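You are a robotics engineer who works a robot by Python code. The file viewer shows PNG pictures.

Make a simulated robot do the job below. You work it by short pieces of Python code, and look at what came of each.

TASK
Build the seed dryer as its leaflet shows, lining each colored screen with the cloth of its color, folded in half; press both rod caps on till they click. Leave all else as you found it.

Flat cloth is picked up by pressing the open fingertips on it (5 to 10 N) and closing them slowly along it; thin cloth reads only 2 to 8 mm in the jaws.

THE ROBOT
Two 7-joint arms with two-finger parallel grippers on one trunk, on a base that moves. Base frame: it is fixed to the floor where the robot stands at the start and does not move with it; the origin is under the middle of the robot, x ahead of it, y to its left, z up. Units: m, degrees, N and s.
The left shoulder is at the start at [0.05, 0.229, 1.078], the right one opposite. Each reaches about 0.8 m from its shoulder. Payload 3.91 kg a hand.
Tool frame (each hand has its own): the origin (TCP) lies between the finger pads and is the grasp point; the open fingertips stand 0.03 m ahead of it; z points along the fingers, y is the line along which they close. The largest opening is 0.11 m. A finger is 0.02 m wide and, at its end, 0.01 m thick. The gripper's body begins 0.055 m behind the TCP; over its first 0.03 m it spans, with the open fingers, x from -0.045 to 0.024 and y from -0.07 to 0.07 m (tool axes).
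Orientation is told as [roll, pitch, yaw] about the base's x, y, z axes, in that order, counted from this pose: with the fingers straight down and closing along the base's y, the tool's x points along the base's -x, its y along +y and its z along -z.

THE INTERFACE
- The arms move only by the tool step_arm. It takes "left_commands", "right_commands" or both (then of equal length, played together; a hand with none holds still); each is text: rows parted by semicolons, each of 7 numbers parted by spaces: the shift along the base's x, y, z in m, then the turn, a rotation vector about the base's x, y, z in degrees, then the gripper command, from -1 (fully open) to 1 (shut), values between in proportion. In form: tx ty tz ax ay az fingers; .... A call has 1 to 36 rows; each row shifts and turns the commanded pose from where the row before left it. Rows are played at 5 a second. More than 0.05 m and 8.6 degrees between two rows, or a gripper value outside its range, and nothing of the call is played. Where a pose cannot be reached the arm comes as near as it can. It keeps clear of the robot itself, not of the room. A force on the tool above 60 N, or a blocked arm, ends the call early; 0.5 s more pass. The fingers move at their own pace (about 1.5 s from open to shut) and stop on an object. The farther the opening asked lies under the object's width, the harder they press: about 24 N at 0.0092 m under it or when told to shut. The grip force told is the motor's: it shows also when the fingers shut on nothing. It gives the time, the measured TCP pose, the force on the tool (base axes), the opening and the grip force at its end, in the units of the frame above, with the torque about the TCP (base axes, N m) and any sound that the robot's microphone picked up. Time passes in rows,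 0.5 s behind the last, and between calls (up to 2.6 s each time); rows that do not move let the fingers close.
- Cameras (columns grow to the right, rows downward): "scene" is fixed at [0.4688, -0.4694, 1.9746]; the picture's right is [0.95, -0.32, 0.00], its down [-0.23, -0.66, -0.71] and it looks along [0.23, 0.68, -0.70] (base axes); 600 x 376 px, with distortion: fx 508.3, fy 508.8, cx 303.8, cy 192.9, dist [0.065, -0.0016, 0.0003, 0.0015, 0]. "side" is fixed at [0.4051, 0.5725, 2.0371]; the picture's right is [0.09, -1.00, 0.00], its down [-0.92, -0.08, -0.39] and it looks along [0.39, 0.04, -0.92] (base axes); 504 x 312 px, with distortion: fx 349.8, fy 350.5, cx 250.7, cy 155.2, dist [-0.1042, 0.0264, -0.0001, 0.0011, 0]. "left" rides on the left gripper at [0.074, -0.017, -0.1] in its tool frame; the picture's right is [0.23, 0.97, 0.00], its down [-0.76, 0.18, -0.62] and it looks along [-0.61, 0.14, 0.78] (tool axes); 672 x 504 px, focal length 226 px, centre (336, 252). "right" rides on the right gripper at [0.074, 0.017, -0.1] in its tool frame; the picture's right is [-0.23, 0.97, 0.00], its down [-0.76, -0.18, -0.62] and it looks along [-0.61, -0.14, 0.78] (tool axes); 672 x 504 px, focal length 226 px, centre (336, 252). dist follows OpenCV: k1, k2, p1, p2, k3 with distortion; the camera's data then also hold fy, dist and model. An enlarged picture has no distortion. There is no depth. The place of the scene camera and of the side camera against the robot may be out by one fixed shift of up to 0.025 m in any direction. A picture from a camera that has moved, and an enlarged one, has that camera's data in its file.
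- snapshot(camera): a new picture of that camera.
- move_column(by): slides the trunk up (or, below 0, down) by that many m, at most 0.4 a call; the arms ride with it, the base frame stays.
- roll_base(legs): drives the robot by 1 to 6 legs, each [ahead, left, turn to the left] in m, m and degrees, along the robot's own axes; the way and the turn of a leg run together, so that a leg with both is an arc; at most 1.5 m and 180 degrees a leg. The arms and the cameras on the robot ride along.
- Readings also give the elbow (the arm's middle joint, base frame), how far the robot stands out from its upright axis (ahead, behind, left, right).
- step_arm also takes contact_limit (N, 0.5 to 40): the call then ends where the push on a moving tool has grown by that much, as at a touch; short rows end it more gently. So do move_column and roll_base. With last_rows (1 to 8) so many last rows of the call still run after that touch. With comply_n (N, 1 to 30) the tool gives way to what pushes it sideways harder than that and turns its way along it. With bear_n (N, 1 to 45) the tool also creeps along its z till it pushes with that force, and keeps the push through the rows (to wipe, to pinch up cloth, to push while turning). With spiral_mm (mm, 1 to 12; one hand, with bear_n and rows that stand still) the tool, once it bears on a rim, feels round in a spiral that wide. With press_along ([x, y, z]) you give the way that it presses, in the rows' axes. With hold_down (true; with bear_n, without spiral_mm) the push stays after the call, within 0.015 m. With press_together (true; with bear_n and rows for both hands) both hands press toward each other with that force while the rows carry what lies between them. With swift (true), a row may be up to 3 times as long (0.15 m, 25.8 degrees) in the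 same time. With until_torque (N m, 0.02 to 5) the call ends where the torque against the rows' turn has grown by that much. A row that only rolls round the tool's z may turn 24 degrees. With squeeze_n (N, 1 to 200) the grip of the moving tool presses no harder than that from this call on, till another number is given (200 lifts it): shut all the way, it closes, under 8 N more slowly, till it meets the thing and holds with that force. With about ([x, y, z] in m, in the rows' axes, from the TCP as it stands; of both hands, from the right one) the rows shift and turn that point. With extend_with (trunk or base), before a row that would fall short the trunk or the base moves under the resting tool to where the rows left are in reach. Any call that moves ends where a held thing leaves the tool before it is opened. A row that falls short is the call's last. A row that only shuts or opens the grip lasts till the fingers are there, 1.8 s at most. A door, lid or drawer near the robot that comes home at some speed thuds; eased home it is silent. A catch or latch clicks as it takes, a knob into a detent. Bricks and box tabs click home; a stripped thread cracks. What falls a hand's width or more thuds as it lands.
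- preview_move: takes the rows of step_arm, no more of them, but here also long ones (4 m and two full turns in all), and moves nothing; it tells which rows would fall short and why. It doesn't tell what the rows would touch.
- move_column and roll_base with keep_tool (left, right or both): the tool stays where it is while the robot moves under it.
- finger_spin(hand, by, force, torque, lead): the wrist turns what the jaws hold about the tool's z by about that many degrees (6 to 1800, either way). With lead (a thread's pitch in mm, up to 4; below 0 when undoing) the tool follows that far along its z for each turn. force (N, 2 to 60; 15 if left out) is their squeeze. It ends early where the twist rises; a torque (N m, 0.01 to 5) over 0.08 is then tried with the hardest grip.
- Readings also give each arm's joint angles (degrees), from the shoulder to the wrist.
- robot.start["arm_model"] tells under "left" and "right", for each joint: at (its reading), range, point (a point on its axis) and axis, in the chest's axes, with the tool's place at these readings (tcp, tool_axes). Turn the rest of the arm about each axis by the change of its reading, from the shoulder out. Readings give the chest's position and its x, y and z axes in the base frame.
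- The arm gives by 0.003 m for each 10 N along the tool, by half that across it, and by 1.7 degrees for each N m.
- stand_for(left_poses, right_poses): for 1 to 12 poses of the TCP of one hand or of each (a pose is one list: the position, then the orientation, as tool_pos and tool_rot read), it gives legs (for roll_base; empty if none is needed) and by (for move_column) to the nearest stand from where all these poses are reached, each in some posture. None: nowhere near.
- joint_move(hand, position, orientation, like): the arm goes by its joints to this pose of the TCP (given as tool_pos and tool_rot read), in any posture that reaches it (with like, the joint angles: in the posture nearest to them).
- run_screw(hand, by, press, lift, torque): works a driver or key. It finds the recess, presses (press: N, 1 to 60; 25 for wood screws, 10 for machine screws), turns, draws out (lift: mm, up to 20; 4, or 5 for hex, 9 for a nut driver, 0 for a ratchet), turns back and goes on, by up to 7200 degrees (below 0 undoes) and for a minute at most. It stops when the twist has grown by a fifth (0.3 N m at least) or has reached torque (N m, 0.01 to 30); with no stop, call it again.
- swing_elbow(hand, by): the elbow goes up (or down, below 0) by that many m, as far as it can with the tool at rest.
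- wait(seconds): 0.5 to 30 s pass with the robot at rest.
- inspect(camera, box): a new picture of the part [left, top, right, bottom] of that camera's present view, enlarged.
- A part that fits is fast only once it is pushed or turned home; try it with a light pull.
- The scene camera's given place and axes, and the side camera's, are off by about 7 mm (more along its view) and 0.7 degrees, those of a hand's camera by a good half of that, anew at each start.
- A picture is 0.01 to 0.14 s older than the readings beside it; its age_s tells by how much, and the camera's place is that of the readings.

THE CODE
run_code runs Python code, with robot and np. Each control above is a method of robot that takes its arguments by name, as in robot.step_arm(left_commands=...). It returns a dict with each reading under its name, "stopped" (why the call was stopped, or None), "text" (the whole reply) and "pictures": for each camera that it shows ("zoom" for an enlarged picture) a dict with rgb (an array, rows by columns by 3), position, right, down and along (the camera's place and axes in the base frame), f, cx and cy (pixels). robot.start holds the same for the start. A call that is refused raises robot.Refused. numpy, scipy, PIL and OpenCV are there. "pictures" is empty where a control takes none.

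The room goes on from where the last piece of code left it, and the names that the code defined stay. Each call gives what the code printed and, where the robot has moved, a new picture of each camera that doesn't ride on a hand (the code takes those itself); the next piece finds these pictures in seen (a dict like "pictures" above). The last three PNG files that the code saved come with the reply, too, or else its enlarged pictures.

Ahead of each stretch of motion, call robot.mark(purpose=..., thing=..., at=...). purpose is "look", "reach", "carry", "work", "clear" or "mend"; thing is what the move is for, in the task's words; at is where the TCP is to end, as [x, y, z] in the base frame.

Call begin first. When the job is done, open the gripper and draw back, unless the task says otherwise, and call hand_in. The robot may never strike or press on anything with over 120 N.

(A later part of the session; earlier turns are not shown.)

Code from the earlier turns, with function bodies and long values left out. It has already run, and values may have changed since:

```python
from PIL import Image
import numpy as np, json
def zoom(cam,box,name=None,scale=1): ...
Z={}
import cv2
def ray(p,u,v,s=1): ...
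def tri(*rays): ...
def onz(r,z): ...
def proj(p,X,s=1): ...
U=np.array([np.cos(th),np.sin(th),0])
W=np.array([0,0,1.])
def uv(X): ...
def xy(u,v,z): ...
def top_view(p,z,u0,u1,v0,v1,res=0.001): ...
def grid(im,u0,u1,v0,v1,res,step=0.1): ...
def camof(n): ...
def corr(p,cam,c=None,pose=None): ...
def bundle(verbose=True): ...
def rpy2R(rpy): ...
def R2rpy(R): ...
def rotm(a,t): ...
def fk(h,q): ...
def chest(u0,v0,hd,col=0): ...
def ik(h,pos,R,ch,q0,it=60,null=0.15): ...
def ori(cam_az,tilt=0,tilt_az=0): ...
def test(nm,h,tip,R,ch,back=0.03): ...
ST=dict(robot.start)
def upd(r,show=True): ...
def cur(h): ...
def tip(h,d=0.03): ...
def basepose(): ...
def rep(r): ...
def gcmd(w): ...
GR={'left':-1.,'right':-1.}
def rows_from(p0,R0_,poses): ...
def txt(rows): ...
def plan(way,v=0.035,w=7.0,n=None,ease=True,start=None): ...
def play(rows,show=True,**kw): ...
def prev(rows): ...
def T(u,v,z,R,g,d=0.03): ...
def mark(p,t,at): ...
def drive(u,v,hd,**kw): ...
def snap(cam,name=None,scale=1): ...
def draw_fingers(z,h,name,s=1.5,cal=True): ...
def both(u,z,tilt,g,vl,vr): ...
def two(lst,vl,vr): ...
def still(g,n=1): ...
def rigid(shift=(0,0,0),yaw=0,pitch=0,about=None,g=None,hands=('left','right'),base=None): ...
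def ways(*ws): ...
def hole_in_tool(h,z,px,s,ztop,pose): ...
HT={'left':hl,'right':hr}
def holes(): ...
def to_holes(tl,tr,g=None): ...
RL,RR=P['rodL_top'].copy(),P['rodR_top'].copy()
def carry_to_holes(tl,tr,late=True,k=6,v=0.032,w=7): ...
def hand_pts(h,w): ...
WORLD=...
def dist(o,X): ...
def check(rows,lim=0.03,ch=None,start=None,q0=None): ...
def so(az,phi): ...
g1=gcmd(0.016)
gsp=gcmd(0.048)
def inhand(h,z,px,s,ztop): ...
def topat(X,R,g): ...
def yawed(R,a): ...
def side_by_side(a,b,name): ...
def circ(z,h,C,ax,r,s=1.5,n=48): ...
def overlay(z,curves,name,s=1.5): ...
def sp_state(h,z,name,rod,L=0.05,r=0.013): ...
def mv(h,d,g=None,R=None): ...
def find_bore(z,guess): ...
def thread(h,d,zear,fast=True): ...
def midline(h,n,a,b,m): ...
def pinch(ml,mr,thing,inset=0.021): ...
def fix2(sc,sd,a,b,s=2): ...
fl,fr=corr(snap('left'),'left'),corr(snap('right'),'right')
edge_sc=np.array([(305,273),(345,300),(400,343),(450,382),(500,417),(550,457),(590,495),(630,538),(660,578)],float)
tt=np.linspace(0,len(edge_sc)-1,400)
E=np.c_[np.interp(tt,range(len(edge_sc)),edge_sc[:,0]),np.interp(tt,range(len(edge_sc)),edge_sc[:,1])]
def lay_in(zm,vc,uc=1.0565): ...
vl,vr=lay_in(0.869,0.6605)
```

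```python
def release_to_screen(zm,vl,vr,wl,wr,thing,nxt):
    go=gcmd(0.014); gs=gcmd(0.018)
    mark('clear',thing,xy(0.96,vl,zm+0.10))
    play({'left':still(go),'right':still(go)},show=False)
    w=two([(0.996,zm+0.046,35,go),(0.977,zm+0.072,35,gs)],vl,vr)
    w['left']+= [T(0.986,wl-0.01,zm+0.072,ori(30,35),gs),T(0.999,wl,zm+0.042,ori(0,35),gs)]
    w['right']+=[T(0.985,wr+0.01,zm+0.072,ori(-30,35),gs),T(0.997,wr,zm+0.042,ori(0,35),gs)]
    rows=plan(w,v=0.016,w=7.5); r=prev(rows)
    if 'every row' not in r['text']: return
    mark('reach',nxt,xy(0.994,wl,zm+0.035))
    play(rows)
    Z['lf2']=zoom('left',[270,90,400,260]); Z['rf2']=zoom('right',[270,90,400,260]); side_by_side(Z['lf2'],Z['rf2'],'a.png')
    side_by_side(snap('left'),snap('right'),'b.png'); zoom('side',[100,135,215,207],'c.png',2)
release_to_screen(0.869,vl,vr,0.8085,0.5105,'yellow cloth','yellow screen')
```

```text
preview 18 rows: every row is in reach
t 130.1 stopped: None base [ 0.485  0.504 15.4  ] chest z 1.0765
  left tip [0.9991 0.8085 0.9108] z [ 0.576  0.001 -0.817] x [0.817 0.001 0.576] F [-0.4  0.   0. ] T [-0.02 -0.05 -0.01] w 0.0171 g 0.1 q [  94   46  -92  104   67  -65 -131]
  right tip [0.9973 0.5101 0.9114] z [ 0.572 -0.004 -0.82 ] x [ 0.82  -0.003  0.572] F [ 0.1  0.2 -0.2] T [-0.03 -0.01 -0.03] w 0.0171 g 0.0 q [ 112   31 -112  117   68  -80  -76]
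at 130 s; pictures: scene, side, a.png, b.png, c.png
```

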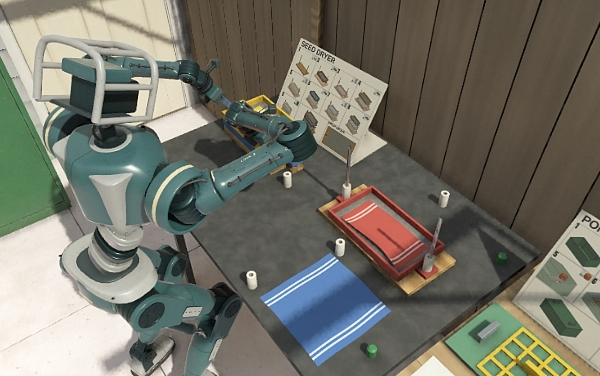

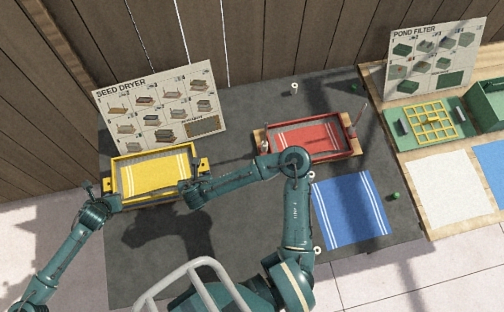

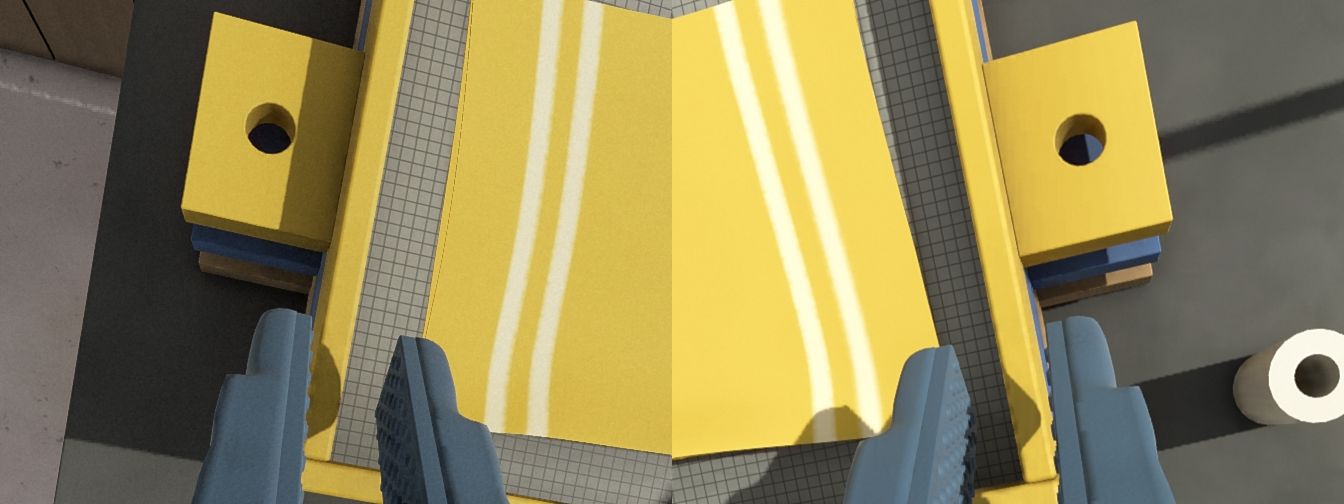

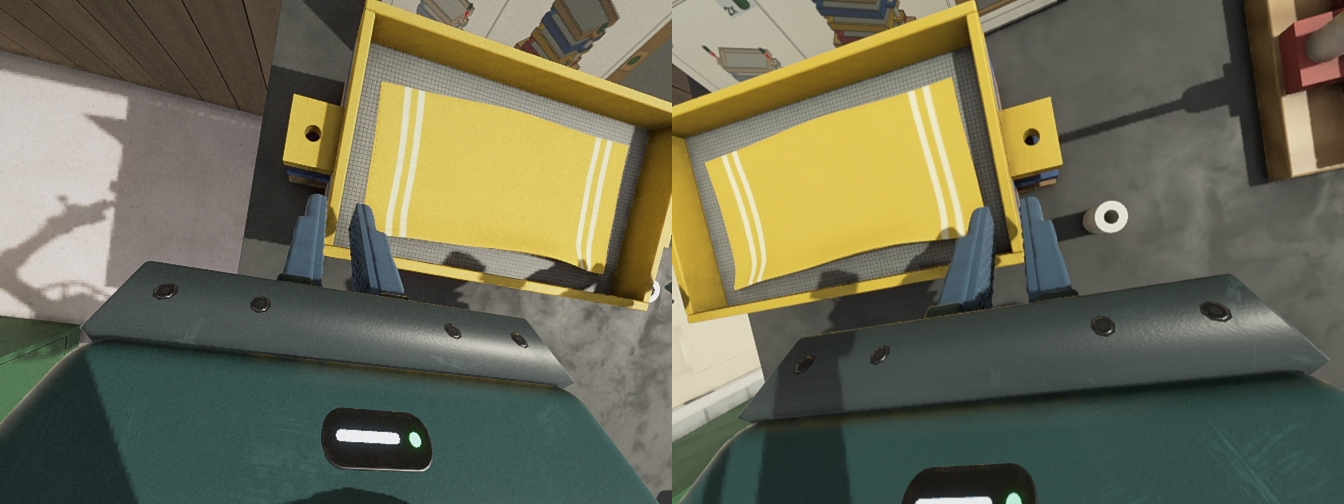

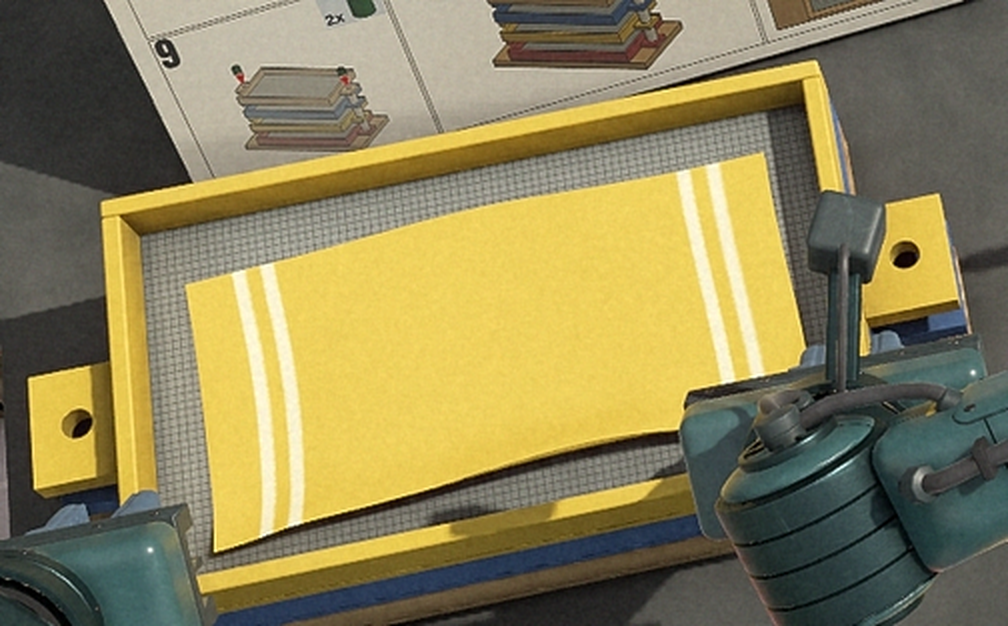

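```python
HT0={h:HT[h].copy() for h in HT}
def take_screen(zh,pl,pr,thing,zfinal):
    R=ori(0,35); w={}
    for h,n,px in (('left','lf2',pl),('right','rf2',pr)):
        X=onz(ray(corr(Z[n],h),*px),zh); p=X-R@HT0[h]; print(h,'hole',uv(X),'tip',uv(p+0.03*R[:,2])); w[h]=[(p,R,GR[h])]
    r=play(plan(w,n=4,ease=False),contact_limit=5)
    if r['stopped']: return False
    mark('carry',thing,xy(1.022,0.224,zfinal))
    play({'left':still(1,1),'right':still(1,1)})
    Z['lg']=zoom('left',[270,60,400,260]); Z['rg']=zoom('right',[270,60,400,260])
    return True
def lift_and_bring(zh):
    dz=1.078-zh
    rows=plan(ways(rigid((0,0,0.04)),rigid((-0.008,-0.05,dz-0.03)),rigid((-0.012,-0.13,dz))),v=0.028); check(rows,0.02); r=prev(rows)
    if 'every row' not in r['text']: return
    play(rows,show=False)
    drive(0.4945,0.208,15.4)
    off=xy(-0.042,0,0)
    rows=carry_to_holes(xy(1.0840,0.2495,1.0685)+off,xy(1.0805,-0.0985,1.0685)+off,k=3); check(rows,0.02); r=prev(rows)
    if 'every row' not in r['text']: return
    play(rows)
    Z['la']=zoom('left',[240,20,400,200],'a.png',1.5); Z['ra']=zoom('right',[280,20,440,200],'b.png',1.5)
    Z['sc_R']=zoom('scene',[410,195,460,240]); Z['sd_R']=zoom('side',[350,90,395,125]); Z['sd_L']=zoom('side',[250,110,295,145]); Z['sc_L']=zoom('scene',[310,125,360,165])
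    im=np.zeros((754,1104,3),np.uint8); im[:377,:600]=Z['sc_L']['rgb']; im[:313,600:]=Z['sd_L']['rgb']; im[377:,:600]=Z['sc_R']['rgb']; im[377:690,600:]=Z['sd_R']['rgb']; Image.fromarray(im).save('c.png')
    print({h:uv(x) for h,x in holes().items()})
WORLD['stack']=('box',(0.965,1.148),(0.465,0.857),(0.8,0.865))
if take_screen(0.8775,(270.5,128),(1080.5-672,139.5),'yellow screen',0.927):
    if 0.006<ST['left_width']<0.0095 and 0.006<ST['right_width']<0.0095: lift_and_bring(0.8775)
```

```text
left hole [1.0582 0.8355 0.8775] tip [1.0125 0.8101 0.879 ]
right hole [1.0526 0.4859 0.8775] tip [1.0095 0.5098 0.8799]
t 131.9 stopped: None base [ 0.4851  0.504  15.4   ] chest z 1.0765
  left tip [1.0123 0.8098 0.8795] z [ 0.569 -0.001 -0.822] x [ 0.822 -0.001  0.569] F [-0.4 -0.2 -0.1] T [ 0.01 -0.07  0.  ] w 0.0171 g 0.1 q [  90   44  -93  100   64  -62 -132]
  right tip [1.0093 0.5098 0.8794] z [ 0.578 -0.004 -0.816] x [0.816 0.004 0.578] F [-0.3 -0.1 -0.5] T [ 0.01 -0.09  0.01] w 0.0171 g 0.1 q [ 108   31 -114  115   63  -77  -75]
t 132.7 stopped: None base [ 0.485  0.504 15.4  ] chest z 1.0765
  left tip [1.0121 0.8098 0.879 ] z [ 0.569 -0.003 -0.822] x [ 0.822 -0.001  0.569] F [-0.3 -1.2 -0.1] T [-0.02 -0.05  0.02] w 0.0076 g 24.2 q [  90   44  -93  100   64  -62 -132]
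  right tip [1.009  0.5103 0.879 ] z [ 0.578 -0.002 -0.816] x [0.816 0.004 0.578] F [-0.6  1.1 -0.4] T [ 0.03 -0.05  0.01] w 0.0076 g 24.2 q [ 108   31 -114  115   63  -77  -75]
left end q [ 111   25  -83   94   82  -84 -125] elbow [0.7  0.92 1.18] ik err 0.0000 close: {('fing', 'stack'): (18, 0)}
right end q [ 132   56 -102  119   87  -91 -104] elbow [0.8  0.09 1.2 ] ik err 0.0000 close: {('fing', 'stack'): (17, 0)}
preview 12 rows: every row is in reach
leg [-0.0694 -0.2879] 1.7763568394002505e-15
t 142.1 stopped: stopped in leg 1: the robot was blocked (the scanner: something stands in the base's way); the commanded pose is now the measured one base [ 0.4948  0.2732 15.3   ] chest z 1.0774
  left tip [1.0086 0.448  1.079 ] z [ 0.565 -0.004 -0.825] x [0.825 0.001 0.565] F [-0.   0.5 -0.9] T [-0.04  0.04 -0.01] w 0.0076 g 24.0 q [ 111   25  -83   94   82  -84 -125]
  right tip [1.0054 0.1489 1.0789] z [ 0.578 -0.003 -0.816] x [ 0.816 -0.001  0.578] F [-0.5 -0.3 -1.2] T [-0.01 -0.01  0.03] w 0.0076 g 24.4 q [ 131   56 -100  120   87  -92 -104]
left end q [ 115  -11  -84   74   80  -87 -109] elbow [0.76 0.5  1.2 ] ik err 0.0000 close: {}
right end q [ 137   94  -99  118   83  -98 -144] elbow [ 0.68 -0.24  1.07] ik err 0.0000 close: {}
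preview 10 rows: every row is in reach
t 144.5 stopped: None base [ 0.4948  0.2732 15.3   ] chest z 1.0777
  left tip [0.9955 0.2237 1.0707] z [ 0.562 -0.002 -0.827] x [0.827 0.007 0.562] F [ 0.5  0.6 -0.8] T [-0.05  0.18  0.01] w 0.0076 g 24.1 q [ 114  -11  -83   74   80  -87 -109]
  right tip [ 0.995  -0.0752  1.0712] z [ 0.581 -0.    -0.814] x [0.814 0.004 0.581] F [-1.2 -0.2 -1.5] T [-0.03 -0.16  0.12] w 0.0076 g 23.6 q [ 132   94  -94  119   83  -97 -144]
{'left': array([1.0411, 0.2492, 1.0684]), 'right': array([ 1.0383, -0.099 ,  1.0692])}
at 144 s; pictures: scene, side, a.png, b.png, c.png
```

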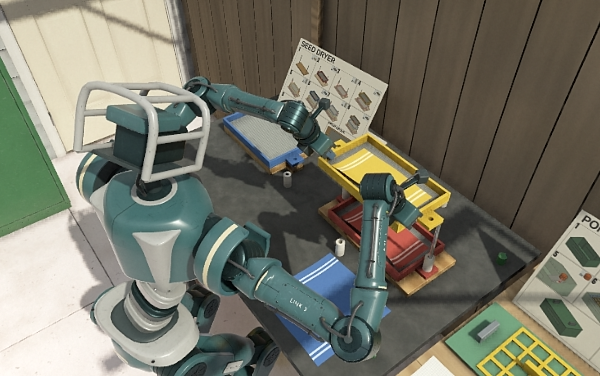

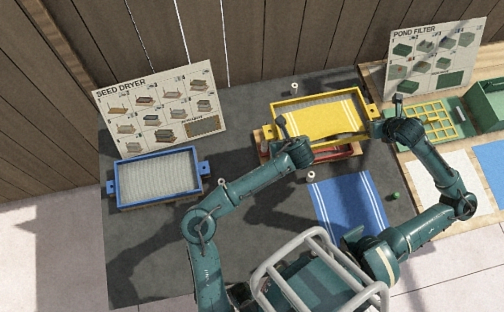

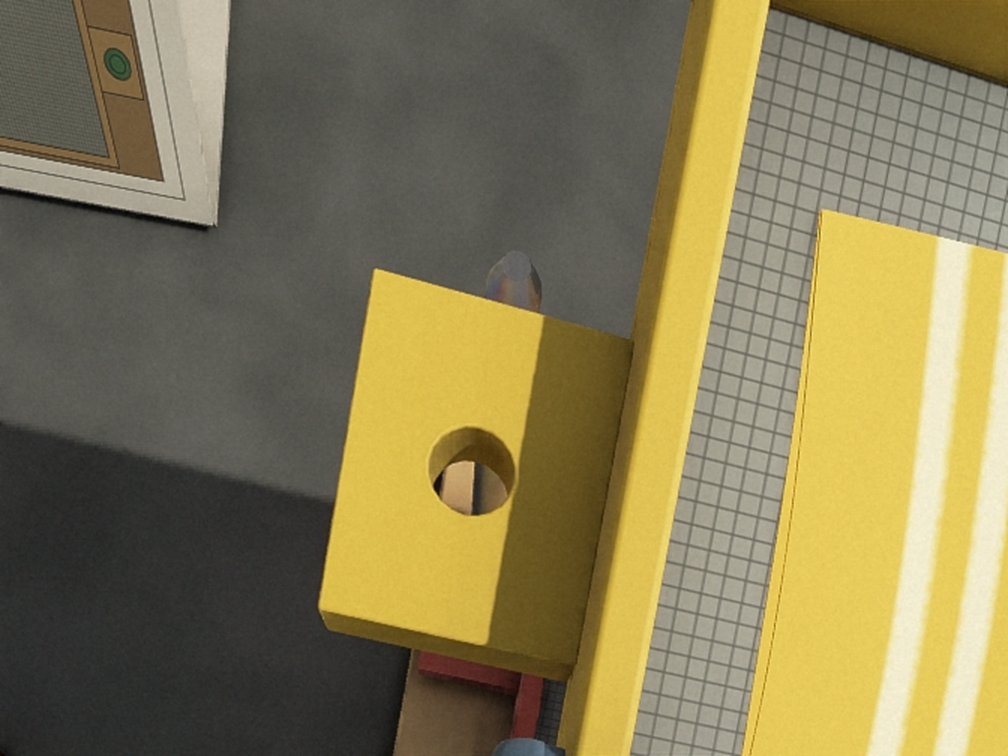

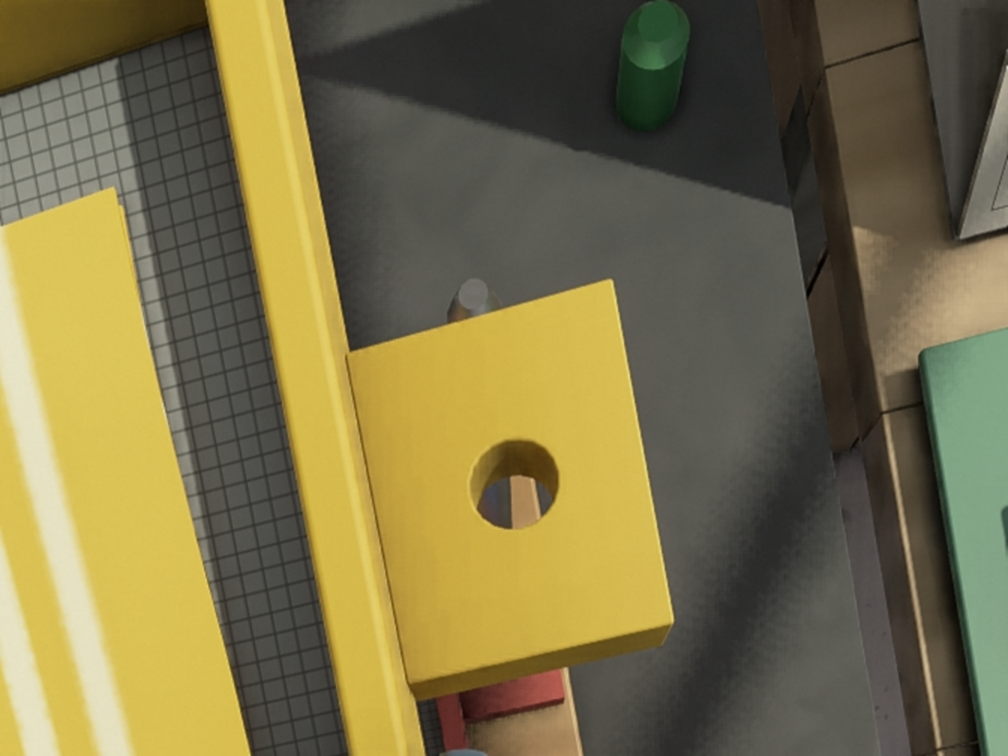

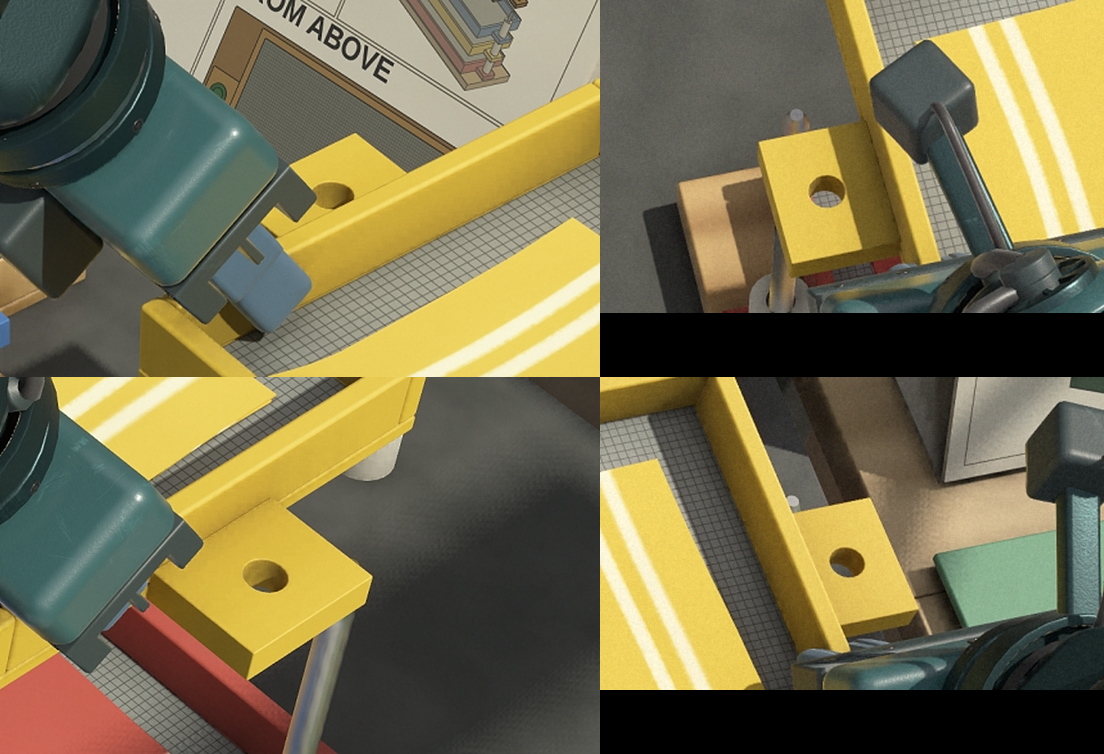

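```python
def offsets(lt,lh,rt,rh,fL,fR):
    out={}
    XL,eL=tri(ray(corr(Z['sc_L'],'scene'),*fL[0]),ray(corr(Z['sd_L'],'side'),fL[1][0]-600,fL[1][1]))
    XR,eR=tri(ray(corr(Z['sc_R'],'scene'),fR[0][0],fR[0][1]-377),ray(corr(Z['sd_R'],'side'),fR[1][0]-600,fR[1][1]-377))
    H=holes()
    for h,n,tp,hp,X,rod,e in [('left','la',lt,lh,XL,RL,eL),('right','ra',rt,rh,XR,RR,eR)]:
        c=corr(Z[n],h); b=onz(ray(c,*hp,1.5),H[h][2]); a=onz(ray(c,*tp,1.5),H[h][2]-(X[2]-1.0453))
        print(h,'hand',uv(a-b),'fixed',uv(rod-X),round(e[0],4)); out[h]=(uv(a-b),uv(rod-X))
    return out
o=offsets((516,265),(472,471),(473.5,294),(515,484),((333,196),(826.5,191.5)),((265.5,575.5),(847,562.5)))
print('rod L by side',uv(onz(ray(corr(Z['sd_L'],'side'),196.5,114.5),1.0453)))
```

```text
left hand [ 0.0435 -0.0002 -0.0209] fixed [ 0.0437 -0.0003 -0.021 ] 0.0003
right hand [ 0.0408 -0.0002 -0.021 ] fixed [ 0.041  -0.0002 -0.021 ] 0.0005
rod L by side [1.0839 0.2491 1.0453]
at 144 s; pictures: none, as the robot has not moved
```

```python
def mount(o,zear):
    d={h:(o[h][0]+o[h][1])/2 for h in o}; H=holes(); znow=1.0453-(d['left'][2]+d['right'][2])/2
    tl=H['left']+xy(d['left'][0],d['left'][1],-0.003); tr=H['right']+xy(d['right'][0],d['right'][1],-0.003)
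    play(carry_to_holes(tl,tr,k=2,v=0.014),show=False)
    side_by_side(zoom('left',[270,90,360,170]),zoom('right',[315,95,405,175]),'a.png')
    z0=np.mean([x[2] for x in H.values()]); zt=z0-(znow-zear)
    def left_(): return np.mean([x[2] for x in holes().values()])-zt
    r=play(plan(ways(rigid((0,0,-min(0.028,left_()-0.006)))),n=4),contact_limit=6)
    if r['stopped']: return r
    if left_()>0.012:
        rows=plan(ways(rigid((0,0,0.007-left_()))),v=0.022); r=prev(rows)
        if 'every row' not in r['text']: return r
        r=play(rows)
        if r['stopped']: return r
    r=play(plan(ways(rigid((0,0,-left_()-0.005))),n=4,ease=False),contact_limit=3); print('left to go',left_())
    side_by_side(zoom('left',[240,20,400,200]),zoom('right',[280,20,440,200]),'b.png')
    return r
r=mount(o,0.8965)
```

```text
t 148.1 stopped: None base [ 0.4948  0.2732 15.3   ] chest z 1.0778
  left tip [1.0391 0.2245 1.0407] z [ 0.566 -0.003 -0.824] x [0.824 0.001 0.566] F [-0.4  1.5 -0.9] T [ 0.03  0.18 -0.05] w 0.0076 g 23.7 q [ 110  -14  -87   65   77  -82 -114]
  right tip [ 1.0362 -0.0749  1.04  ] z [ 0.581 -0.003 -0.814] x [ 0.814 -0.001  0.581] F [ 0.  -1.5 -1.1] T [ 0.02 -0.11 -0.02] w 0.0076 g 24.0 q [ 126   92  -97  114   79  -88 -144]
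preview 9 rows: every row is in reach
t 150.4 stopped: None base [ 0.4948  0.2732 15.3   ] chest z 1.0767
  left tip [1.0392 0.2241 0.9077] z [ 0.568 -0.003 -0.823] x [0.823 0.    0.568] F [-0.2  0.6 -1. ] T [0.12 0.12 0.13] w 0.0076 g 24.0 q [  98  -13  -97   72   67  -73 -104]
  right tip [ 1.0364 -0.0753  0.9071] z [ 0.581 -0.001 -0.814] x [ 0.814 -0.001  0.581] F [-0.3 -0.6 -1. ] T [-0.03 -0.07 -0.09] w 0.0076 g 23.8 q [ 119   99 -114  121   66  -68 -139]
t 151.8 stopped: stopped in row 4 (right hand): the force on the tool changed by as much as was asked; the commanded pose now lies on the row's line, as far along as the tool got base [ 0.4948  0.2732 15.3   ] chest z 1.0767
  left tip [1.0388 0.2247 0.9022] z [ 0.569 -0.002 -0.822] x [0.822 0.001 0.569] F [ 0.3 -0.2 -1.4] T [0.04 0.06 0.1 ] w 0.0076 g 24.0 q [  98  -13  -98   73   66  -73 -104]
  right tip [ 1.0365 -0.0749  0.9026] z [ 0.581  0.    -0.814] x [0.814 0.    0.581] F [-0.9 -0.   0.8] T [-0.   -0.14  0.03] w 0.0076 g 23.7 q [ 118   99 -114  121   66  -68 -139]
left to go 0.0014593047046017604
at 152 s; pictures: scene, side, a.png, b.png
```

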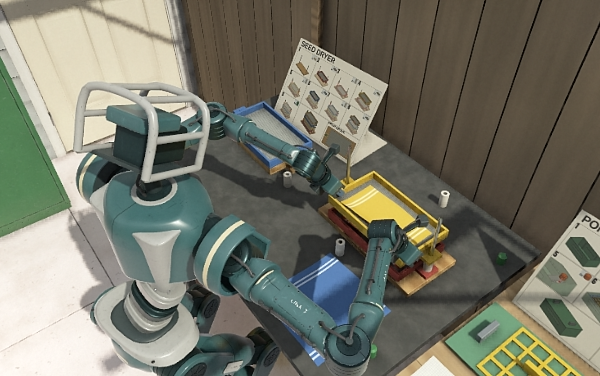

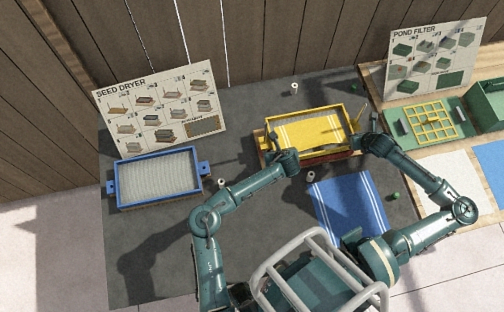

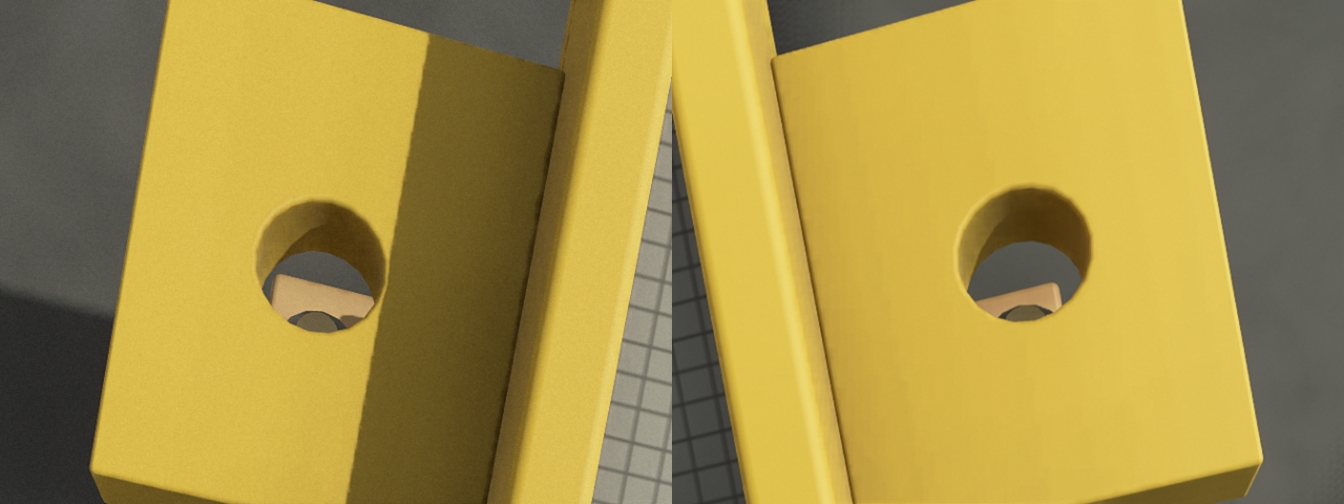

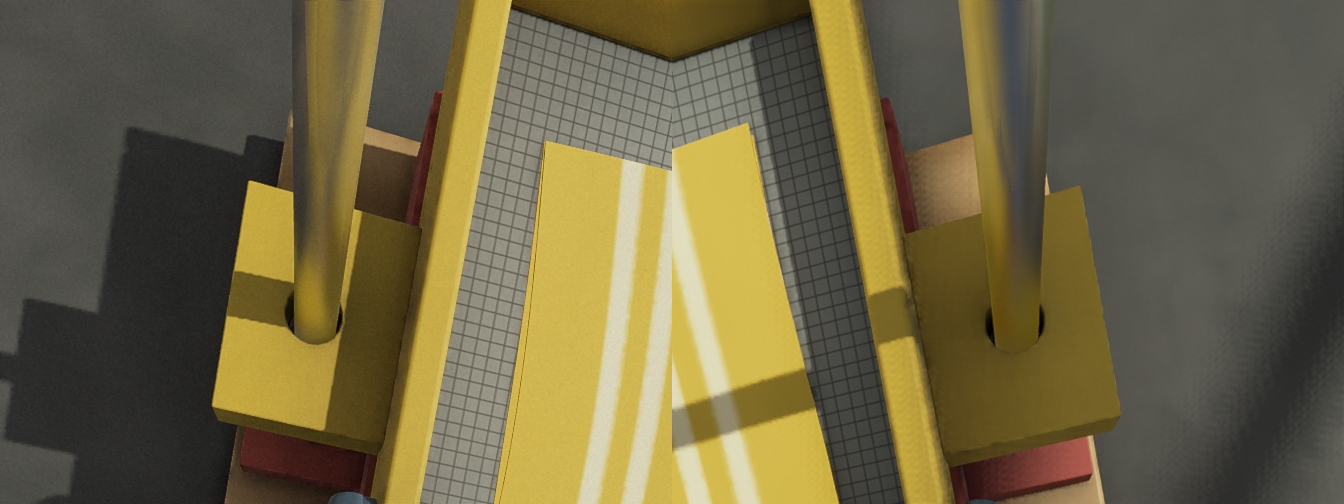

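```python
WORLD['dryer']=('box',(0.992,1.175),(-0.078,0.228),(0.8,0.916)); WORLD['spL']=('cyl',1.084,0.249,0.03,0.897); WORLD['spR']=('cyl',1.083,-0.099,0.03,0.897)
WORLD['stack']=('box',(0.965,1.148),(0.505,0.815),(0.8,0.866)); WORLD['stackear']=('box',(1.03,1.083),(0.465,0.857),(0.8,0.848))
X4=xy(1.3255,0.0628,0.8425); R4=so(0,43); X1=xy(0.987,0.434,0.8425); R1=so(-10,50)
w={'right':[T(1.025,-0.075,0.935,ori(0,35),g1),T(1.02,-0.035,0.965,so(0,37),gsp),T(1.08,0.045,0.985,so(0,42),gsp),T(1.21,0.062,0.955,R4,gsp),(X4-(0.018+0.045)*R4[:,2],R4,gsp)],
   'left':[T(1.027,0.2245,0.935,ori(0,35),g1),T(1.0,0.245,0.955,so(-2,38),gsp),T(0.96,0.33,0.945,so(-6,44),gsp),T(0.935,0.42,0.905,R1,gsp),(X1-(0.018+0.045)*R1[:,2],R1,gsp)]}
GR.update(left=g1,right=g1); rows=plan(w,v=0.028); GR.update(left=1,right=1)
e=check(rows); prev(rows)
st={h:w[h][-1][:2] for h in w}
check(plan({'right':[(X4-0.018*R4[:,2],R4,gsp)],'left':[(X1-0.018*R1[:,2],R1,gsp)]},start=st),start=st,q0=e)
```

```text
right end q [  95   42 -111   58   74  -42 -135] elbow [ 0.89 -0.06  1.09] ik err 0.0000 close: {('body', 'dryer'): (15, 17), ('wrist', 'dryer'): (22, 17), ('fing', 'dryer'): (-9, 0), ('fing', 'sp4'): (26, 17), ('fing', 'spR'): (25, 0)}
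left end q [  95   36 -110  123   31  -58  -95] elbow [0.69 0.74 1.09] ik err 0.0000 close: {('fing', 'dryer'): (-8, 0), ('fing', 'stack'): (28, 17), ('fing', 'sp1'): (23, 17), ('fing', 'spL'): (24, 0)}
preview 18 rows: every row is in reach
right end q [  88   34 -108   39   82  -37 -147] elbow [ 0.9  -0.02  1.06] ik err 0.0000 close: {('body', 'dryer'): (14, 2), ('wrist', 'dryer'): (15, 2), ('fing', 'table'): (22, 3), ('fing', 'sp4'): (3, 1), ('fore', 'dryer'): (29, 3)}
left end q [  91   32 -110  114   29  -54  -96] elbow [0.71 0.72 1.07] ik err 0.0000 close: {('fing', 'table'): (22, 3), ('fing', 'stack'): (25, 3), ('fing', 'sp1'): (0, 1), ('fing', 'stackear'): (22, 3)}
at 152 s; pictures: scene, side
```

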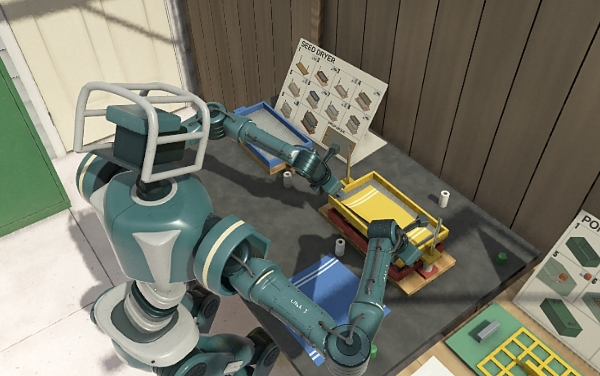

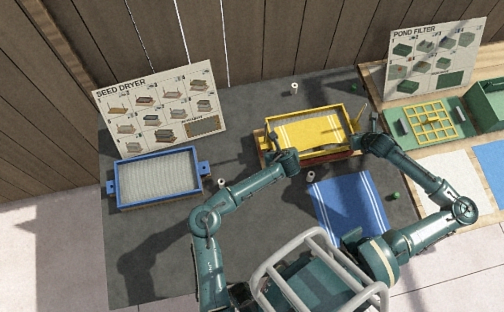

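```python
z=zoom('scene',[280,135,360,205]); c=corr(z,'scene'); p,R=cur('left')
im=np.array(Image.fromarray(z['rgb']).resize((1200,754),Image.LANCZOS))
for k,v in hand_pts('left',0.008).items():
    for X in v@R.T+p:
        a=proj(c,X,2); cv2.circle(im,(int(a[0]),int(a[1])),1,{'body':(255,0,255),'cam':(0,255,255),'wrist':(255,255,0),'fing':(255,255,255)}[k],-1)
Image.fromarray(im).save('a.png')
```

```text
at 152 s; pictures: a.png
```

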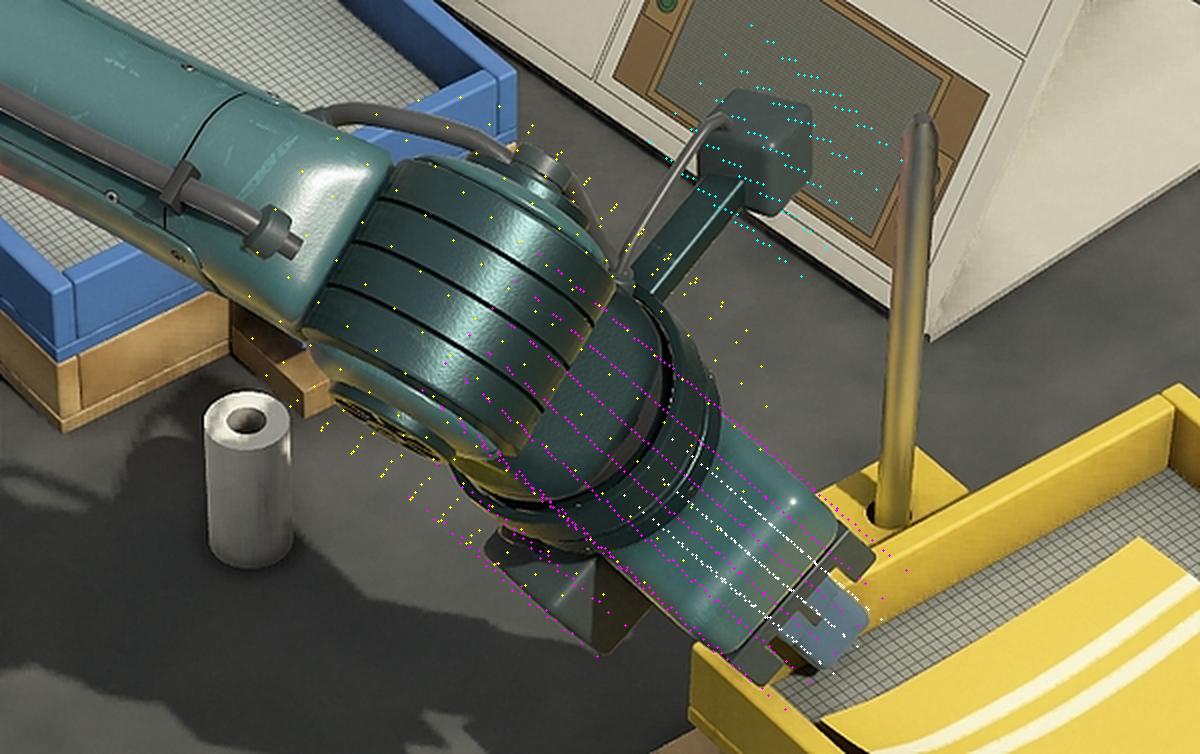

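```python
mark('clear','yellow screen',xy(1.008,-0.075,0.96))
play({'left':still(g1),'right':still(g1)},show=False)
mark('reach','spacers',X4-0.018*R4[:,2])
play(plan(w,v=0.028))
Z['rs']=zoom('right',[230,90,430,260]); Z['ls']=zoom('left',[240,90,440,260]); side_by_side(Z['ls'],Z['rs'],'a.png'); zoom('scene',[380,160,480,240],'b.png',1.5)
```

```text
t 156.4 stopped: None base [ 0.4948  0.2732 15.3   ] chest z 1.0771
  left tip [0.9616 0.4389 0.863 ] z [ 0.749 -0.137 -0.648] x [ 0.638 -0.114  0.762] F [-0.3  0.3  0.2] T [-0.03 -0.01 -0.02] w 0.0475 g 0.1 q [  94   37 -109  123   32  -58  -96]
  right tip [1.3023 0.0633 0.8666] z [ 0.679 -0.006 -0.734] x [ 0.734 -0.003  0.679] F [ 0.  -0.3 -0.2] T [ 0.03 -0.01  0.02] w 0.0475 g 0.0 q [  94   42 -110   58   72  -43 -135]
at 156 s; pictures: scene, side, a.png, b.png
```

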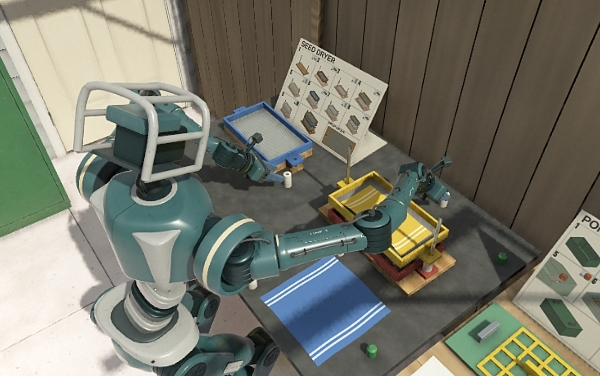

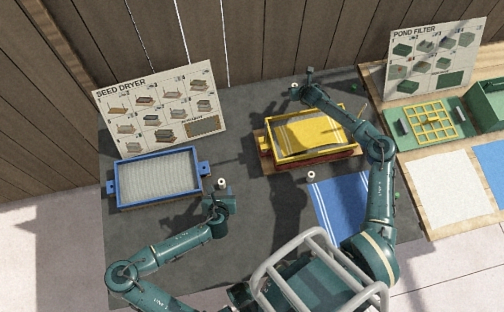

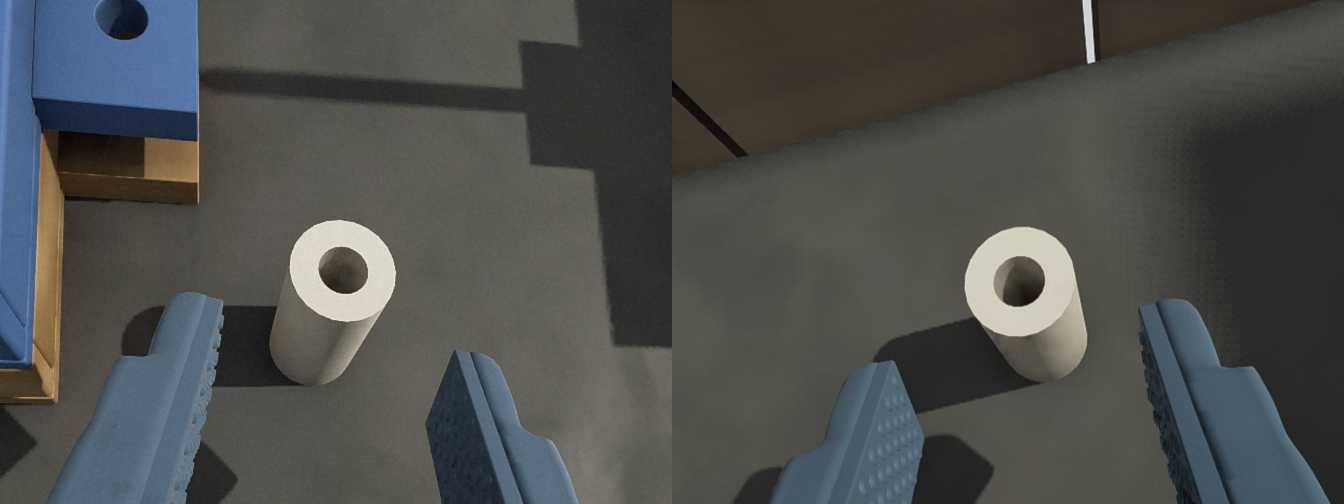

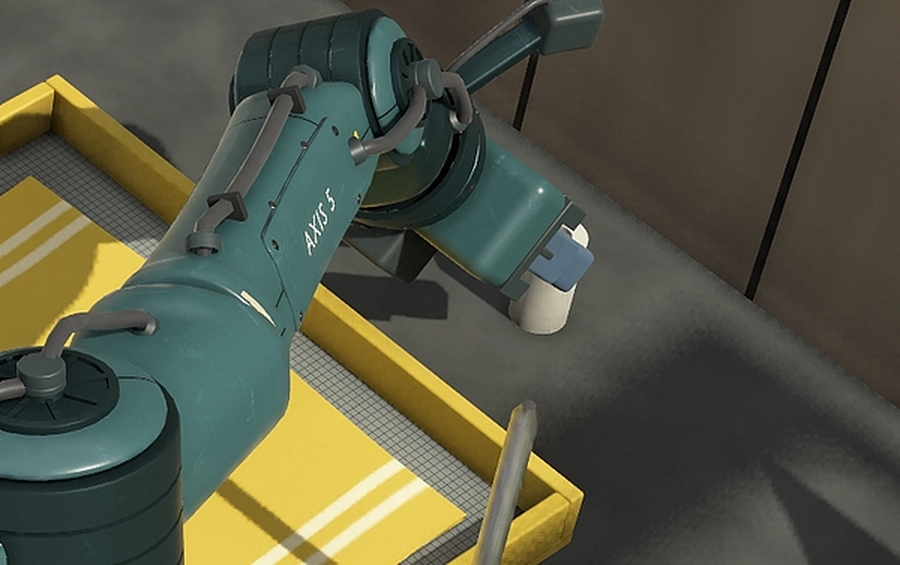

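```python
SP={}
def grab_spacers(items,ztop=0.853,gz=0.8425,limit=True):
    w={}
    for h,(n,px,R) in items.items():
        X=onz(ray(corr(Z[n],h),*px),ztop); print(h,uv(X)); X[2]=gz; w[h]=[(X-0.018*R[:,2],R,GR[h])]
    rows=plan(w,n=4,ease=False); check(rows,0.02)
    r=play(rows,show=False,**({'contact_limit':4} if limit else {}))
    if r['stopped']: rep(r); return False
    play({h:still(1,1) for h in items})
    for h in items:
        box=[280,165,400,285] if h=='right' else [275,165,395,285]
        z=zoom(h,box); Z[h+'_in']=z; p,R=cur(h); g0=proj(corr(z,h),np.r_[(p+0.018*R[:,2])[:2],ztop])
        c,a=find_bore(z,g0); SP[h]=inhand(h,z,c,1,ztop); print(h,'bore px',c,a,SP[h])
    return True
def topat2(h,X,R,g=1): return (np.array(X)-R@SP[h][0],R,g)
ok=grab_spacers({'left':('ls',(343.5,270),R1),'right':('rs',(1019.5-672,281),R4)})
side_by_side(Z['left_in'],Z['right_in'],'a.png')
RLt=xy(1.0845,0.2495,1.0453); RRt=xy(1.0795,-0.0975,1.0453)
def dirv(a): return rotm(W,np.radians(a))@U
Rg=cur('right')[1]; Lg=cur('left')[1]
w={'right':[topat2('right',xy(1.315,0.062,0.93),Rg),topat2('right',xy(1.25,0.04,1.07),yawed(Rg,-4)),topat2('right',xy(1.15,-0.07,1.112),yawed(Rg,-10)),topat2('right',RRt+0.021*dirv(-14)+0.057*W,yawed(Rg,-14))],
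   'left':[topat2('left',xy(0.987,0.432,0.93),Lg),topat2('left',xy(1.03,0.39,1.07),yawed(Lg,-4)),topat2('left',xy(1.095,0.29,1.112),yawed(Lg,-8)),topat2('left',RLt+0.021*dirv(-22)+0.057*W,yawed(Lg,-12))]}
WORLD.pop('sp1'); WORLD.pop('sp4')
rows=plan(w,v=0.032); check(rows); prev(rows)
```

```text
left [0.9885 0.4332 0.853 ]
right [1.3258 0.0629 0.853 ]
left end q [  90   32 -109  114   29  -54  -96] elbow [0.71 0.72 1.07] ik err 0.0000 close: {('fing', 'sp1'): (10, 2)}
right end q [  87   34 -106   39   81  -38 -148] elbow [ 0.9  -0.02  1.06] ik err 0.0000 close: {('body', 'dryer'): (14, 2), ('wrist', 'dryer'): (15, 2), ('fing', 'sp4'): (10, 3)}
t 159.4 stopped: None base [ 0.4948  0.2732 15.3   ] chest z 1.0771
  left tip [0.9976 0.4309 0.835 ] z [ 0.757 -0.13  -0.64 ] x [ 0.631 -0.11   0.768] F [-0.1  0.   0.2] T [-0.01  0.   -0.02] w 0.0243 g 24.0 q [  90   31 -109  114   28  -55  -96]
  right tip [1.3338 0.0628 0.8339] z [ 0.679  0.002 -0.734] x [0.734 0.003 0.679] F [-0.3  0.2 -0.4] T [-0.01 -0.06 -0.02] w 0.0247 g 23.4 q [  87   34 -105   39   80  -38 -148]
left bore px [363.1767 217.9308] (85.36681365966797, 91.9109878540039) (array([ 0.0074, -0.0001,  0.0108]), array([ 0.7683, -0.0011, -0.6401]))
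right bore px [305.6663 227.2699] (90.13067626953125, 93.52484893798828) (array([ 0.0072, -0.0005,  0.0106]), array([ 0.6794,  0.    , -0.7337]))
right end q [ 132   81 -105  101   70  -85 -135] elbow [ 0.73 -0.22  1.12] ik err 0.0000 close: {('body', 'dryer'): (22, 0), ('wrist', 'dryer'): (23, 0)}
left end q [ 112   -5  -92   64   80  -55 -138] elbow [0.77 0.53 1.19] ik err 0.0000 close: {}
preview 16 rows: every row is in reach
at 159 s; pictures: scene, side, a.png
```

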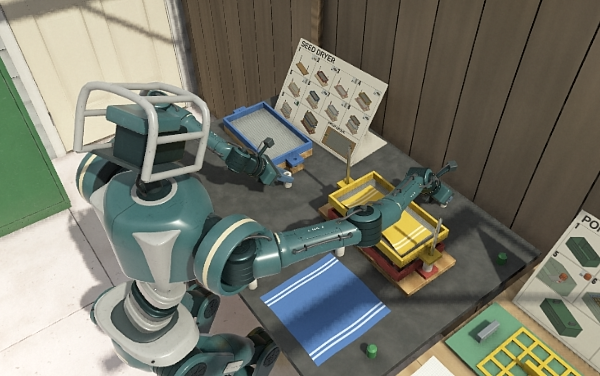

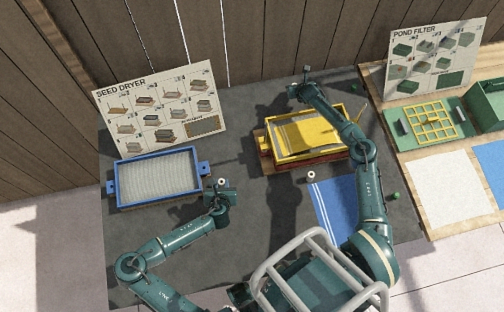

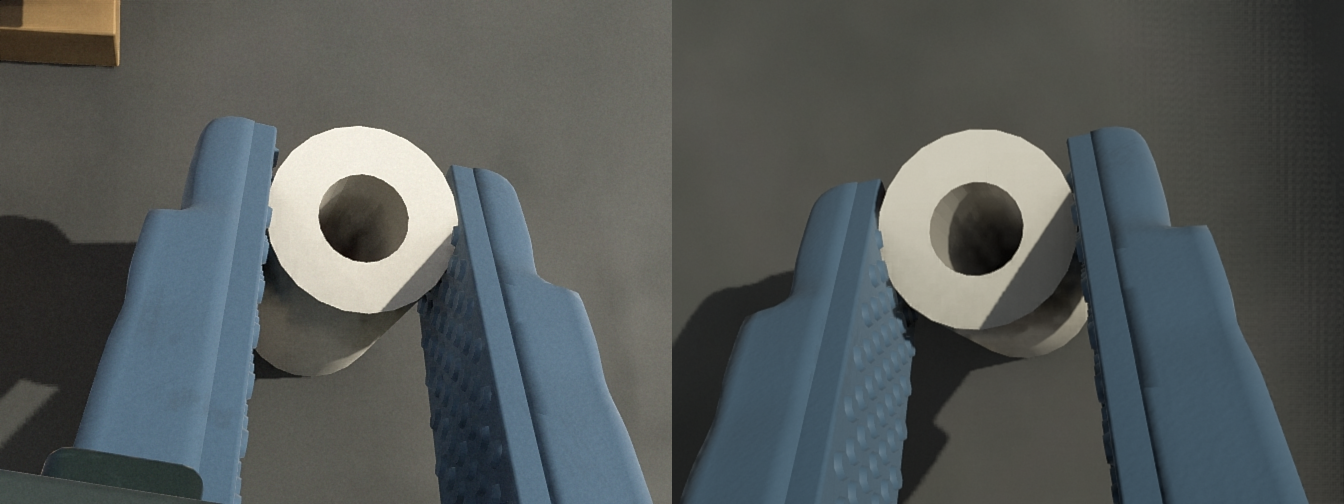

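```python
mark('carry','spacers',xy(1.07,-0.095,0.945))
play(rows)
def hover_look(hands,rods,L=0.05,r=0.013,bore=0.006):
    ims=[]
    for h in hands:
        box=[280,170,400,290] if h=='right' else [270,170,390,290]
        z=zoom(h,box); Z[h+'_hv']=z; p,R=cur(h); top=p+R@SP[h][0]; ax=R@SP[h][1]; bot=top-L*ax
        overlay(z,[circ(z,h,top,ax,r,1),circ(z,h,top,ax,bore,1),circ(z,h,bot,ax,r,1),circ(z,h,rods[h],W,0.0023,1)],'tmp.png',1); ims.append(np.array(Image.open('tmp.png')))
        print(h,'top',uv(top),'bot',uv(bot),'axis',uv(ax))
    Image.fromarray(np.hstack(ims)).save('a.png')
    Z['sc_R']=zoom('scene',[420,180,470,230]); Z['sd_R']=zoom('side',[350,75,395,115]); Z['sc_L']=zoom('scene',[325,110,375,160]); Z['sd_L']=zoom('side',[245,95,290,135])
    im=np.zeros((754,1104,3),np.uint8); im[:377,:600]=Z['sc_L']['rgb']; im[:313,600:]=Z['sd_L']['rgb']; im[377:,:600]=Z['sc_R']['rgb']; im[377:690,600:]=Z['sd_R']['rgb']; Image.fromarray(im).save('b.png')
    import os; os.remove('tmp.png')
RODS={'left':RLt,'right':RRt}
hover_look(['left','right'],RODS)
```

```text
t 163.1 stopped: None base [ 0.4948  0.2732 15.3   ] chest z 1.077
  left tip [1.1129 0.2379 1.0839] z [ 0.711 -0.286 -0.643] x [ 0.596 -0.24   0.766] F [-0.4  0.1 -0.3] T [-0.01 -0.04 -0.01] w 0.0243 g 24.2 q [ 111   -5  -91   64   80  -55 -139]
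  right tip [ 1.108  -0.105   1.0831] z [ 0.666 -0.16  -0.729] x [ 0.708 -0.174  0.685] F [-0.2 -0.3 -0.9] T [ 0.   -0.09  0.02] w 0.0247 g 24.3 q [ 130   82 -104  101   69  -84 -135]
left top [1.1037 0.2417 1.102 ] bot [1.1035 0.2417 1.052 ] axis [ 0.0037 -0.0003  1.    ]
right top [ 1.1003 -0.1027  1.1022] bot [ 1.1007 -0.1027  1.0522] axis [-0.0074 -0.0008  1.    ]
at 163 s; pictures: scene, side, a.png, b.png
```

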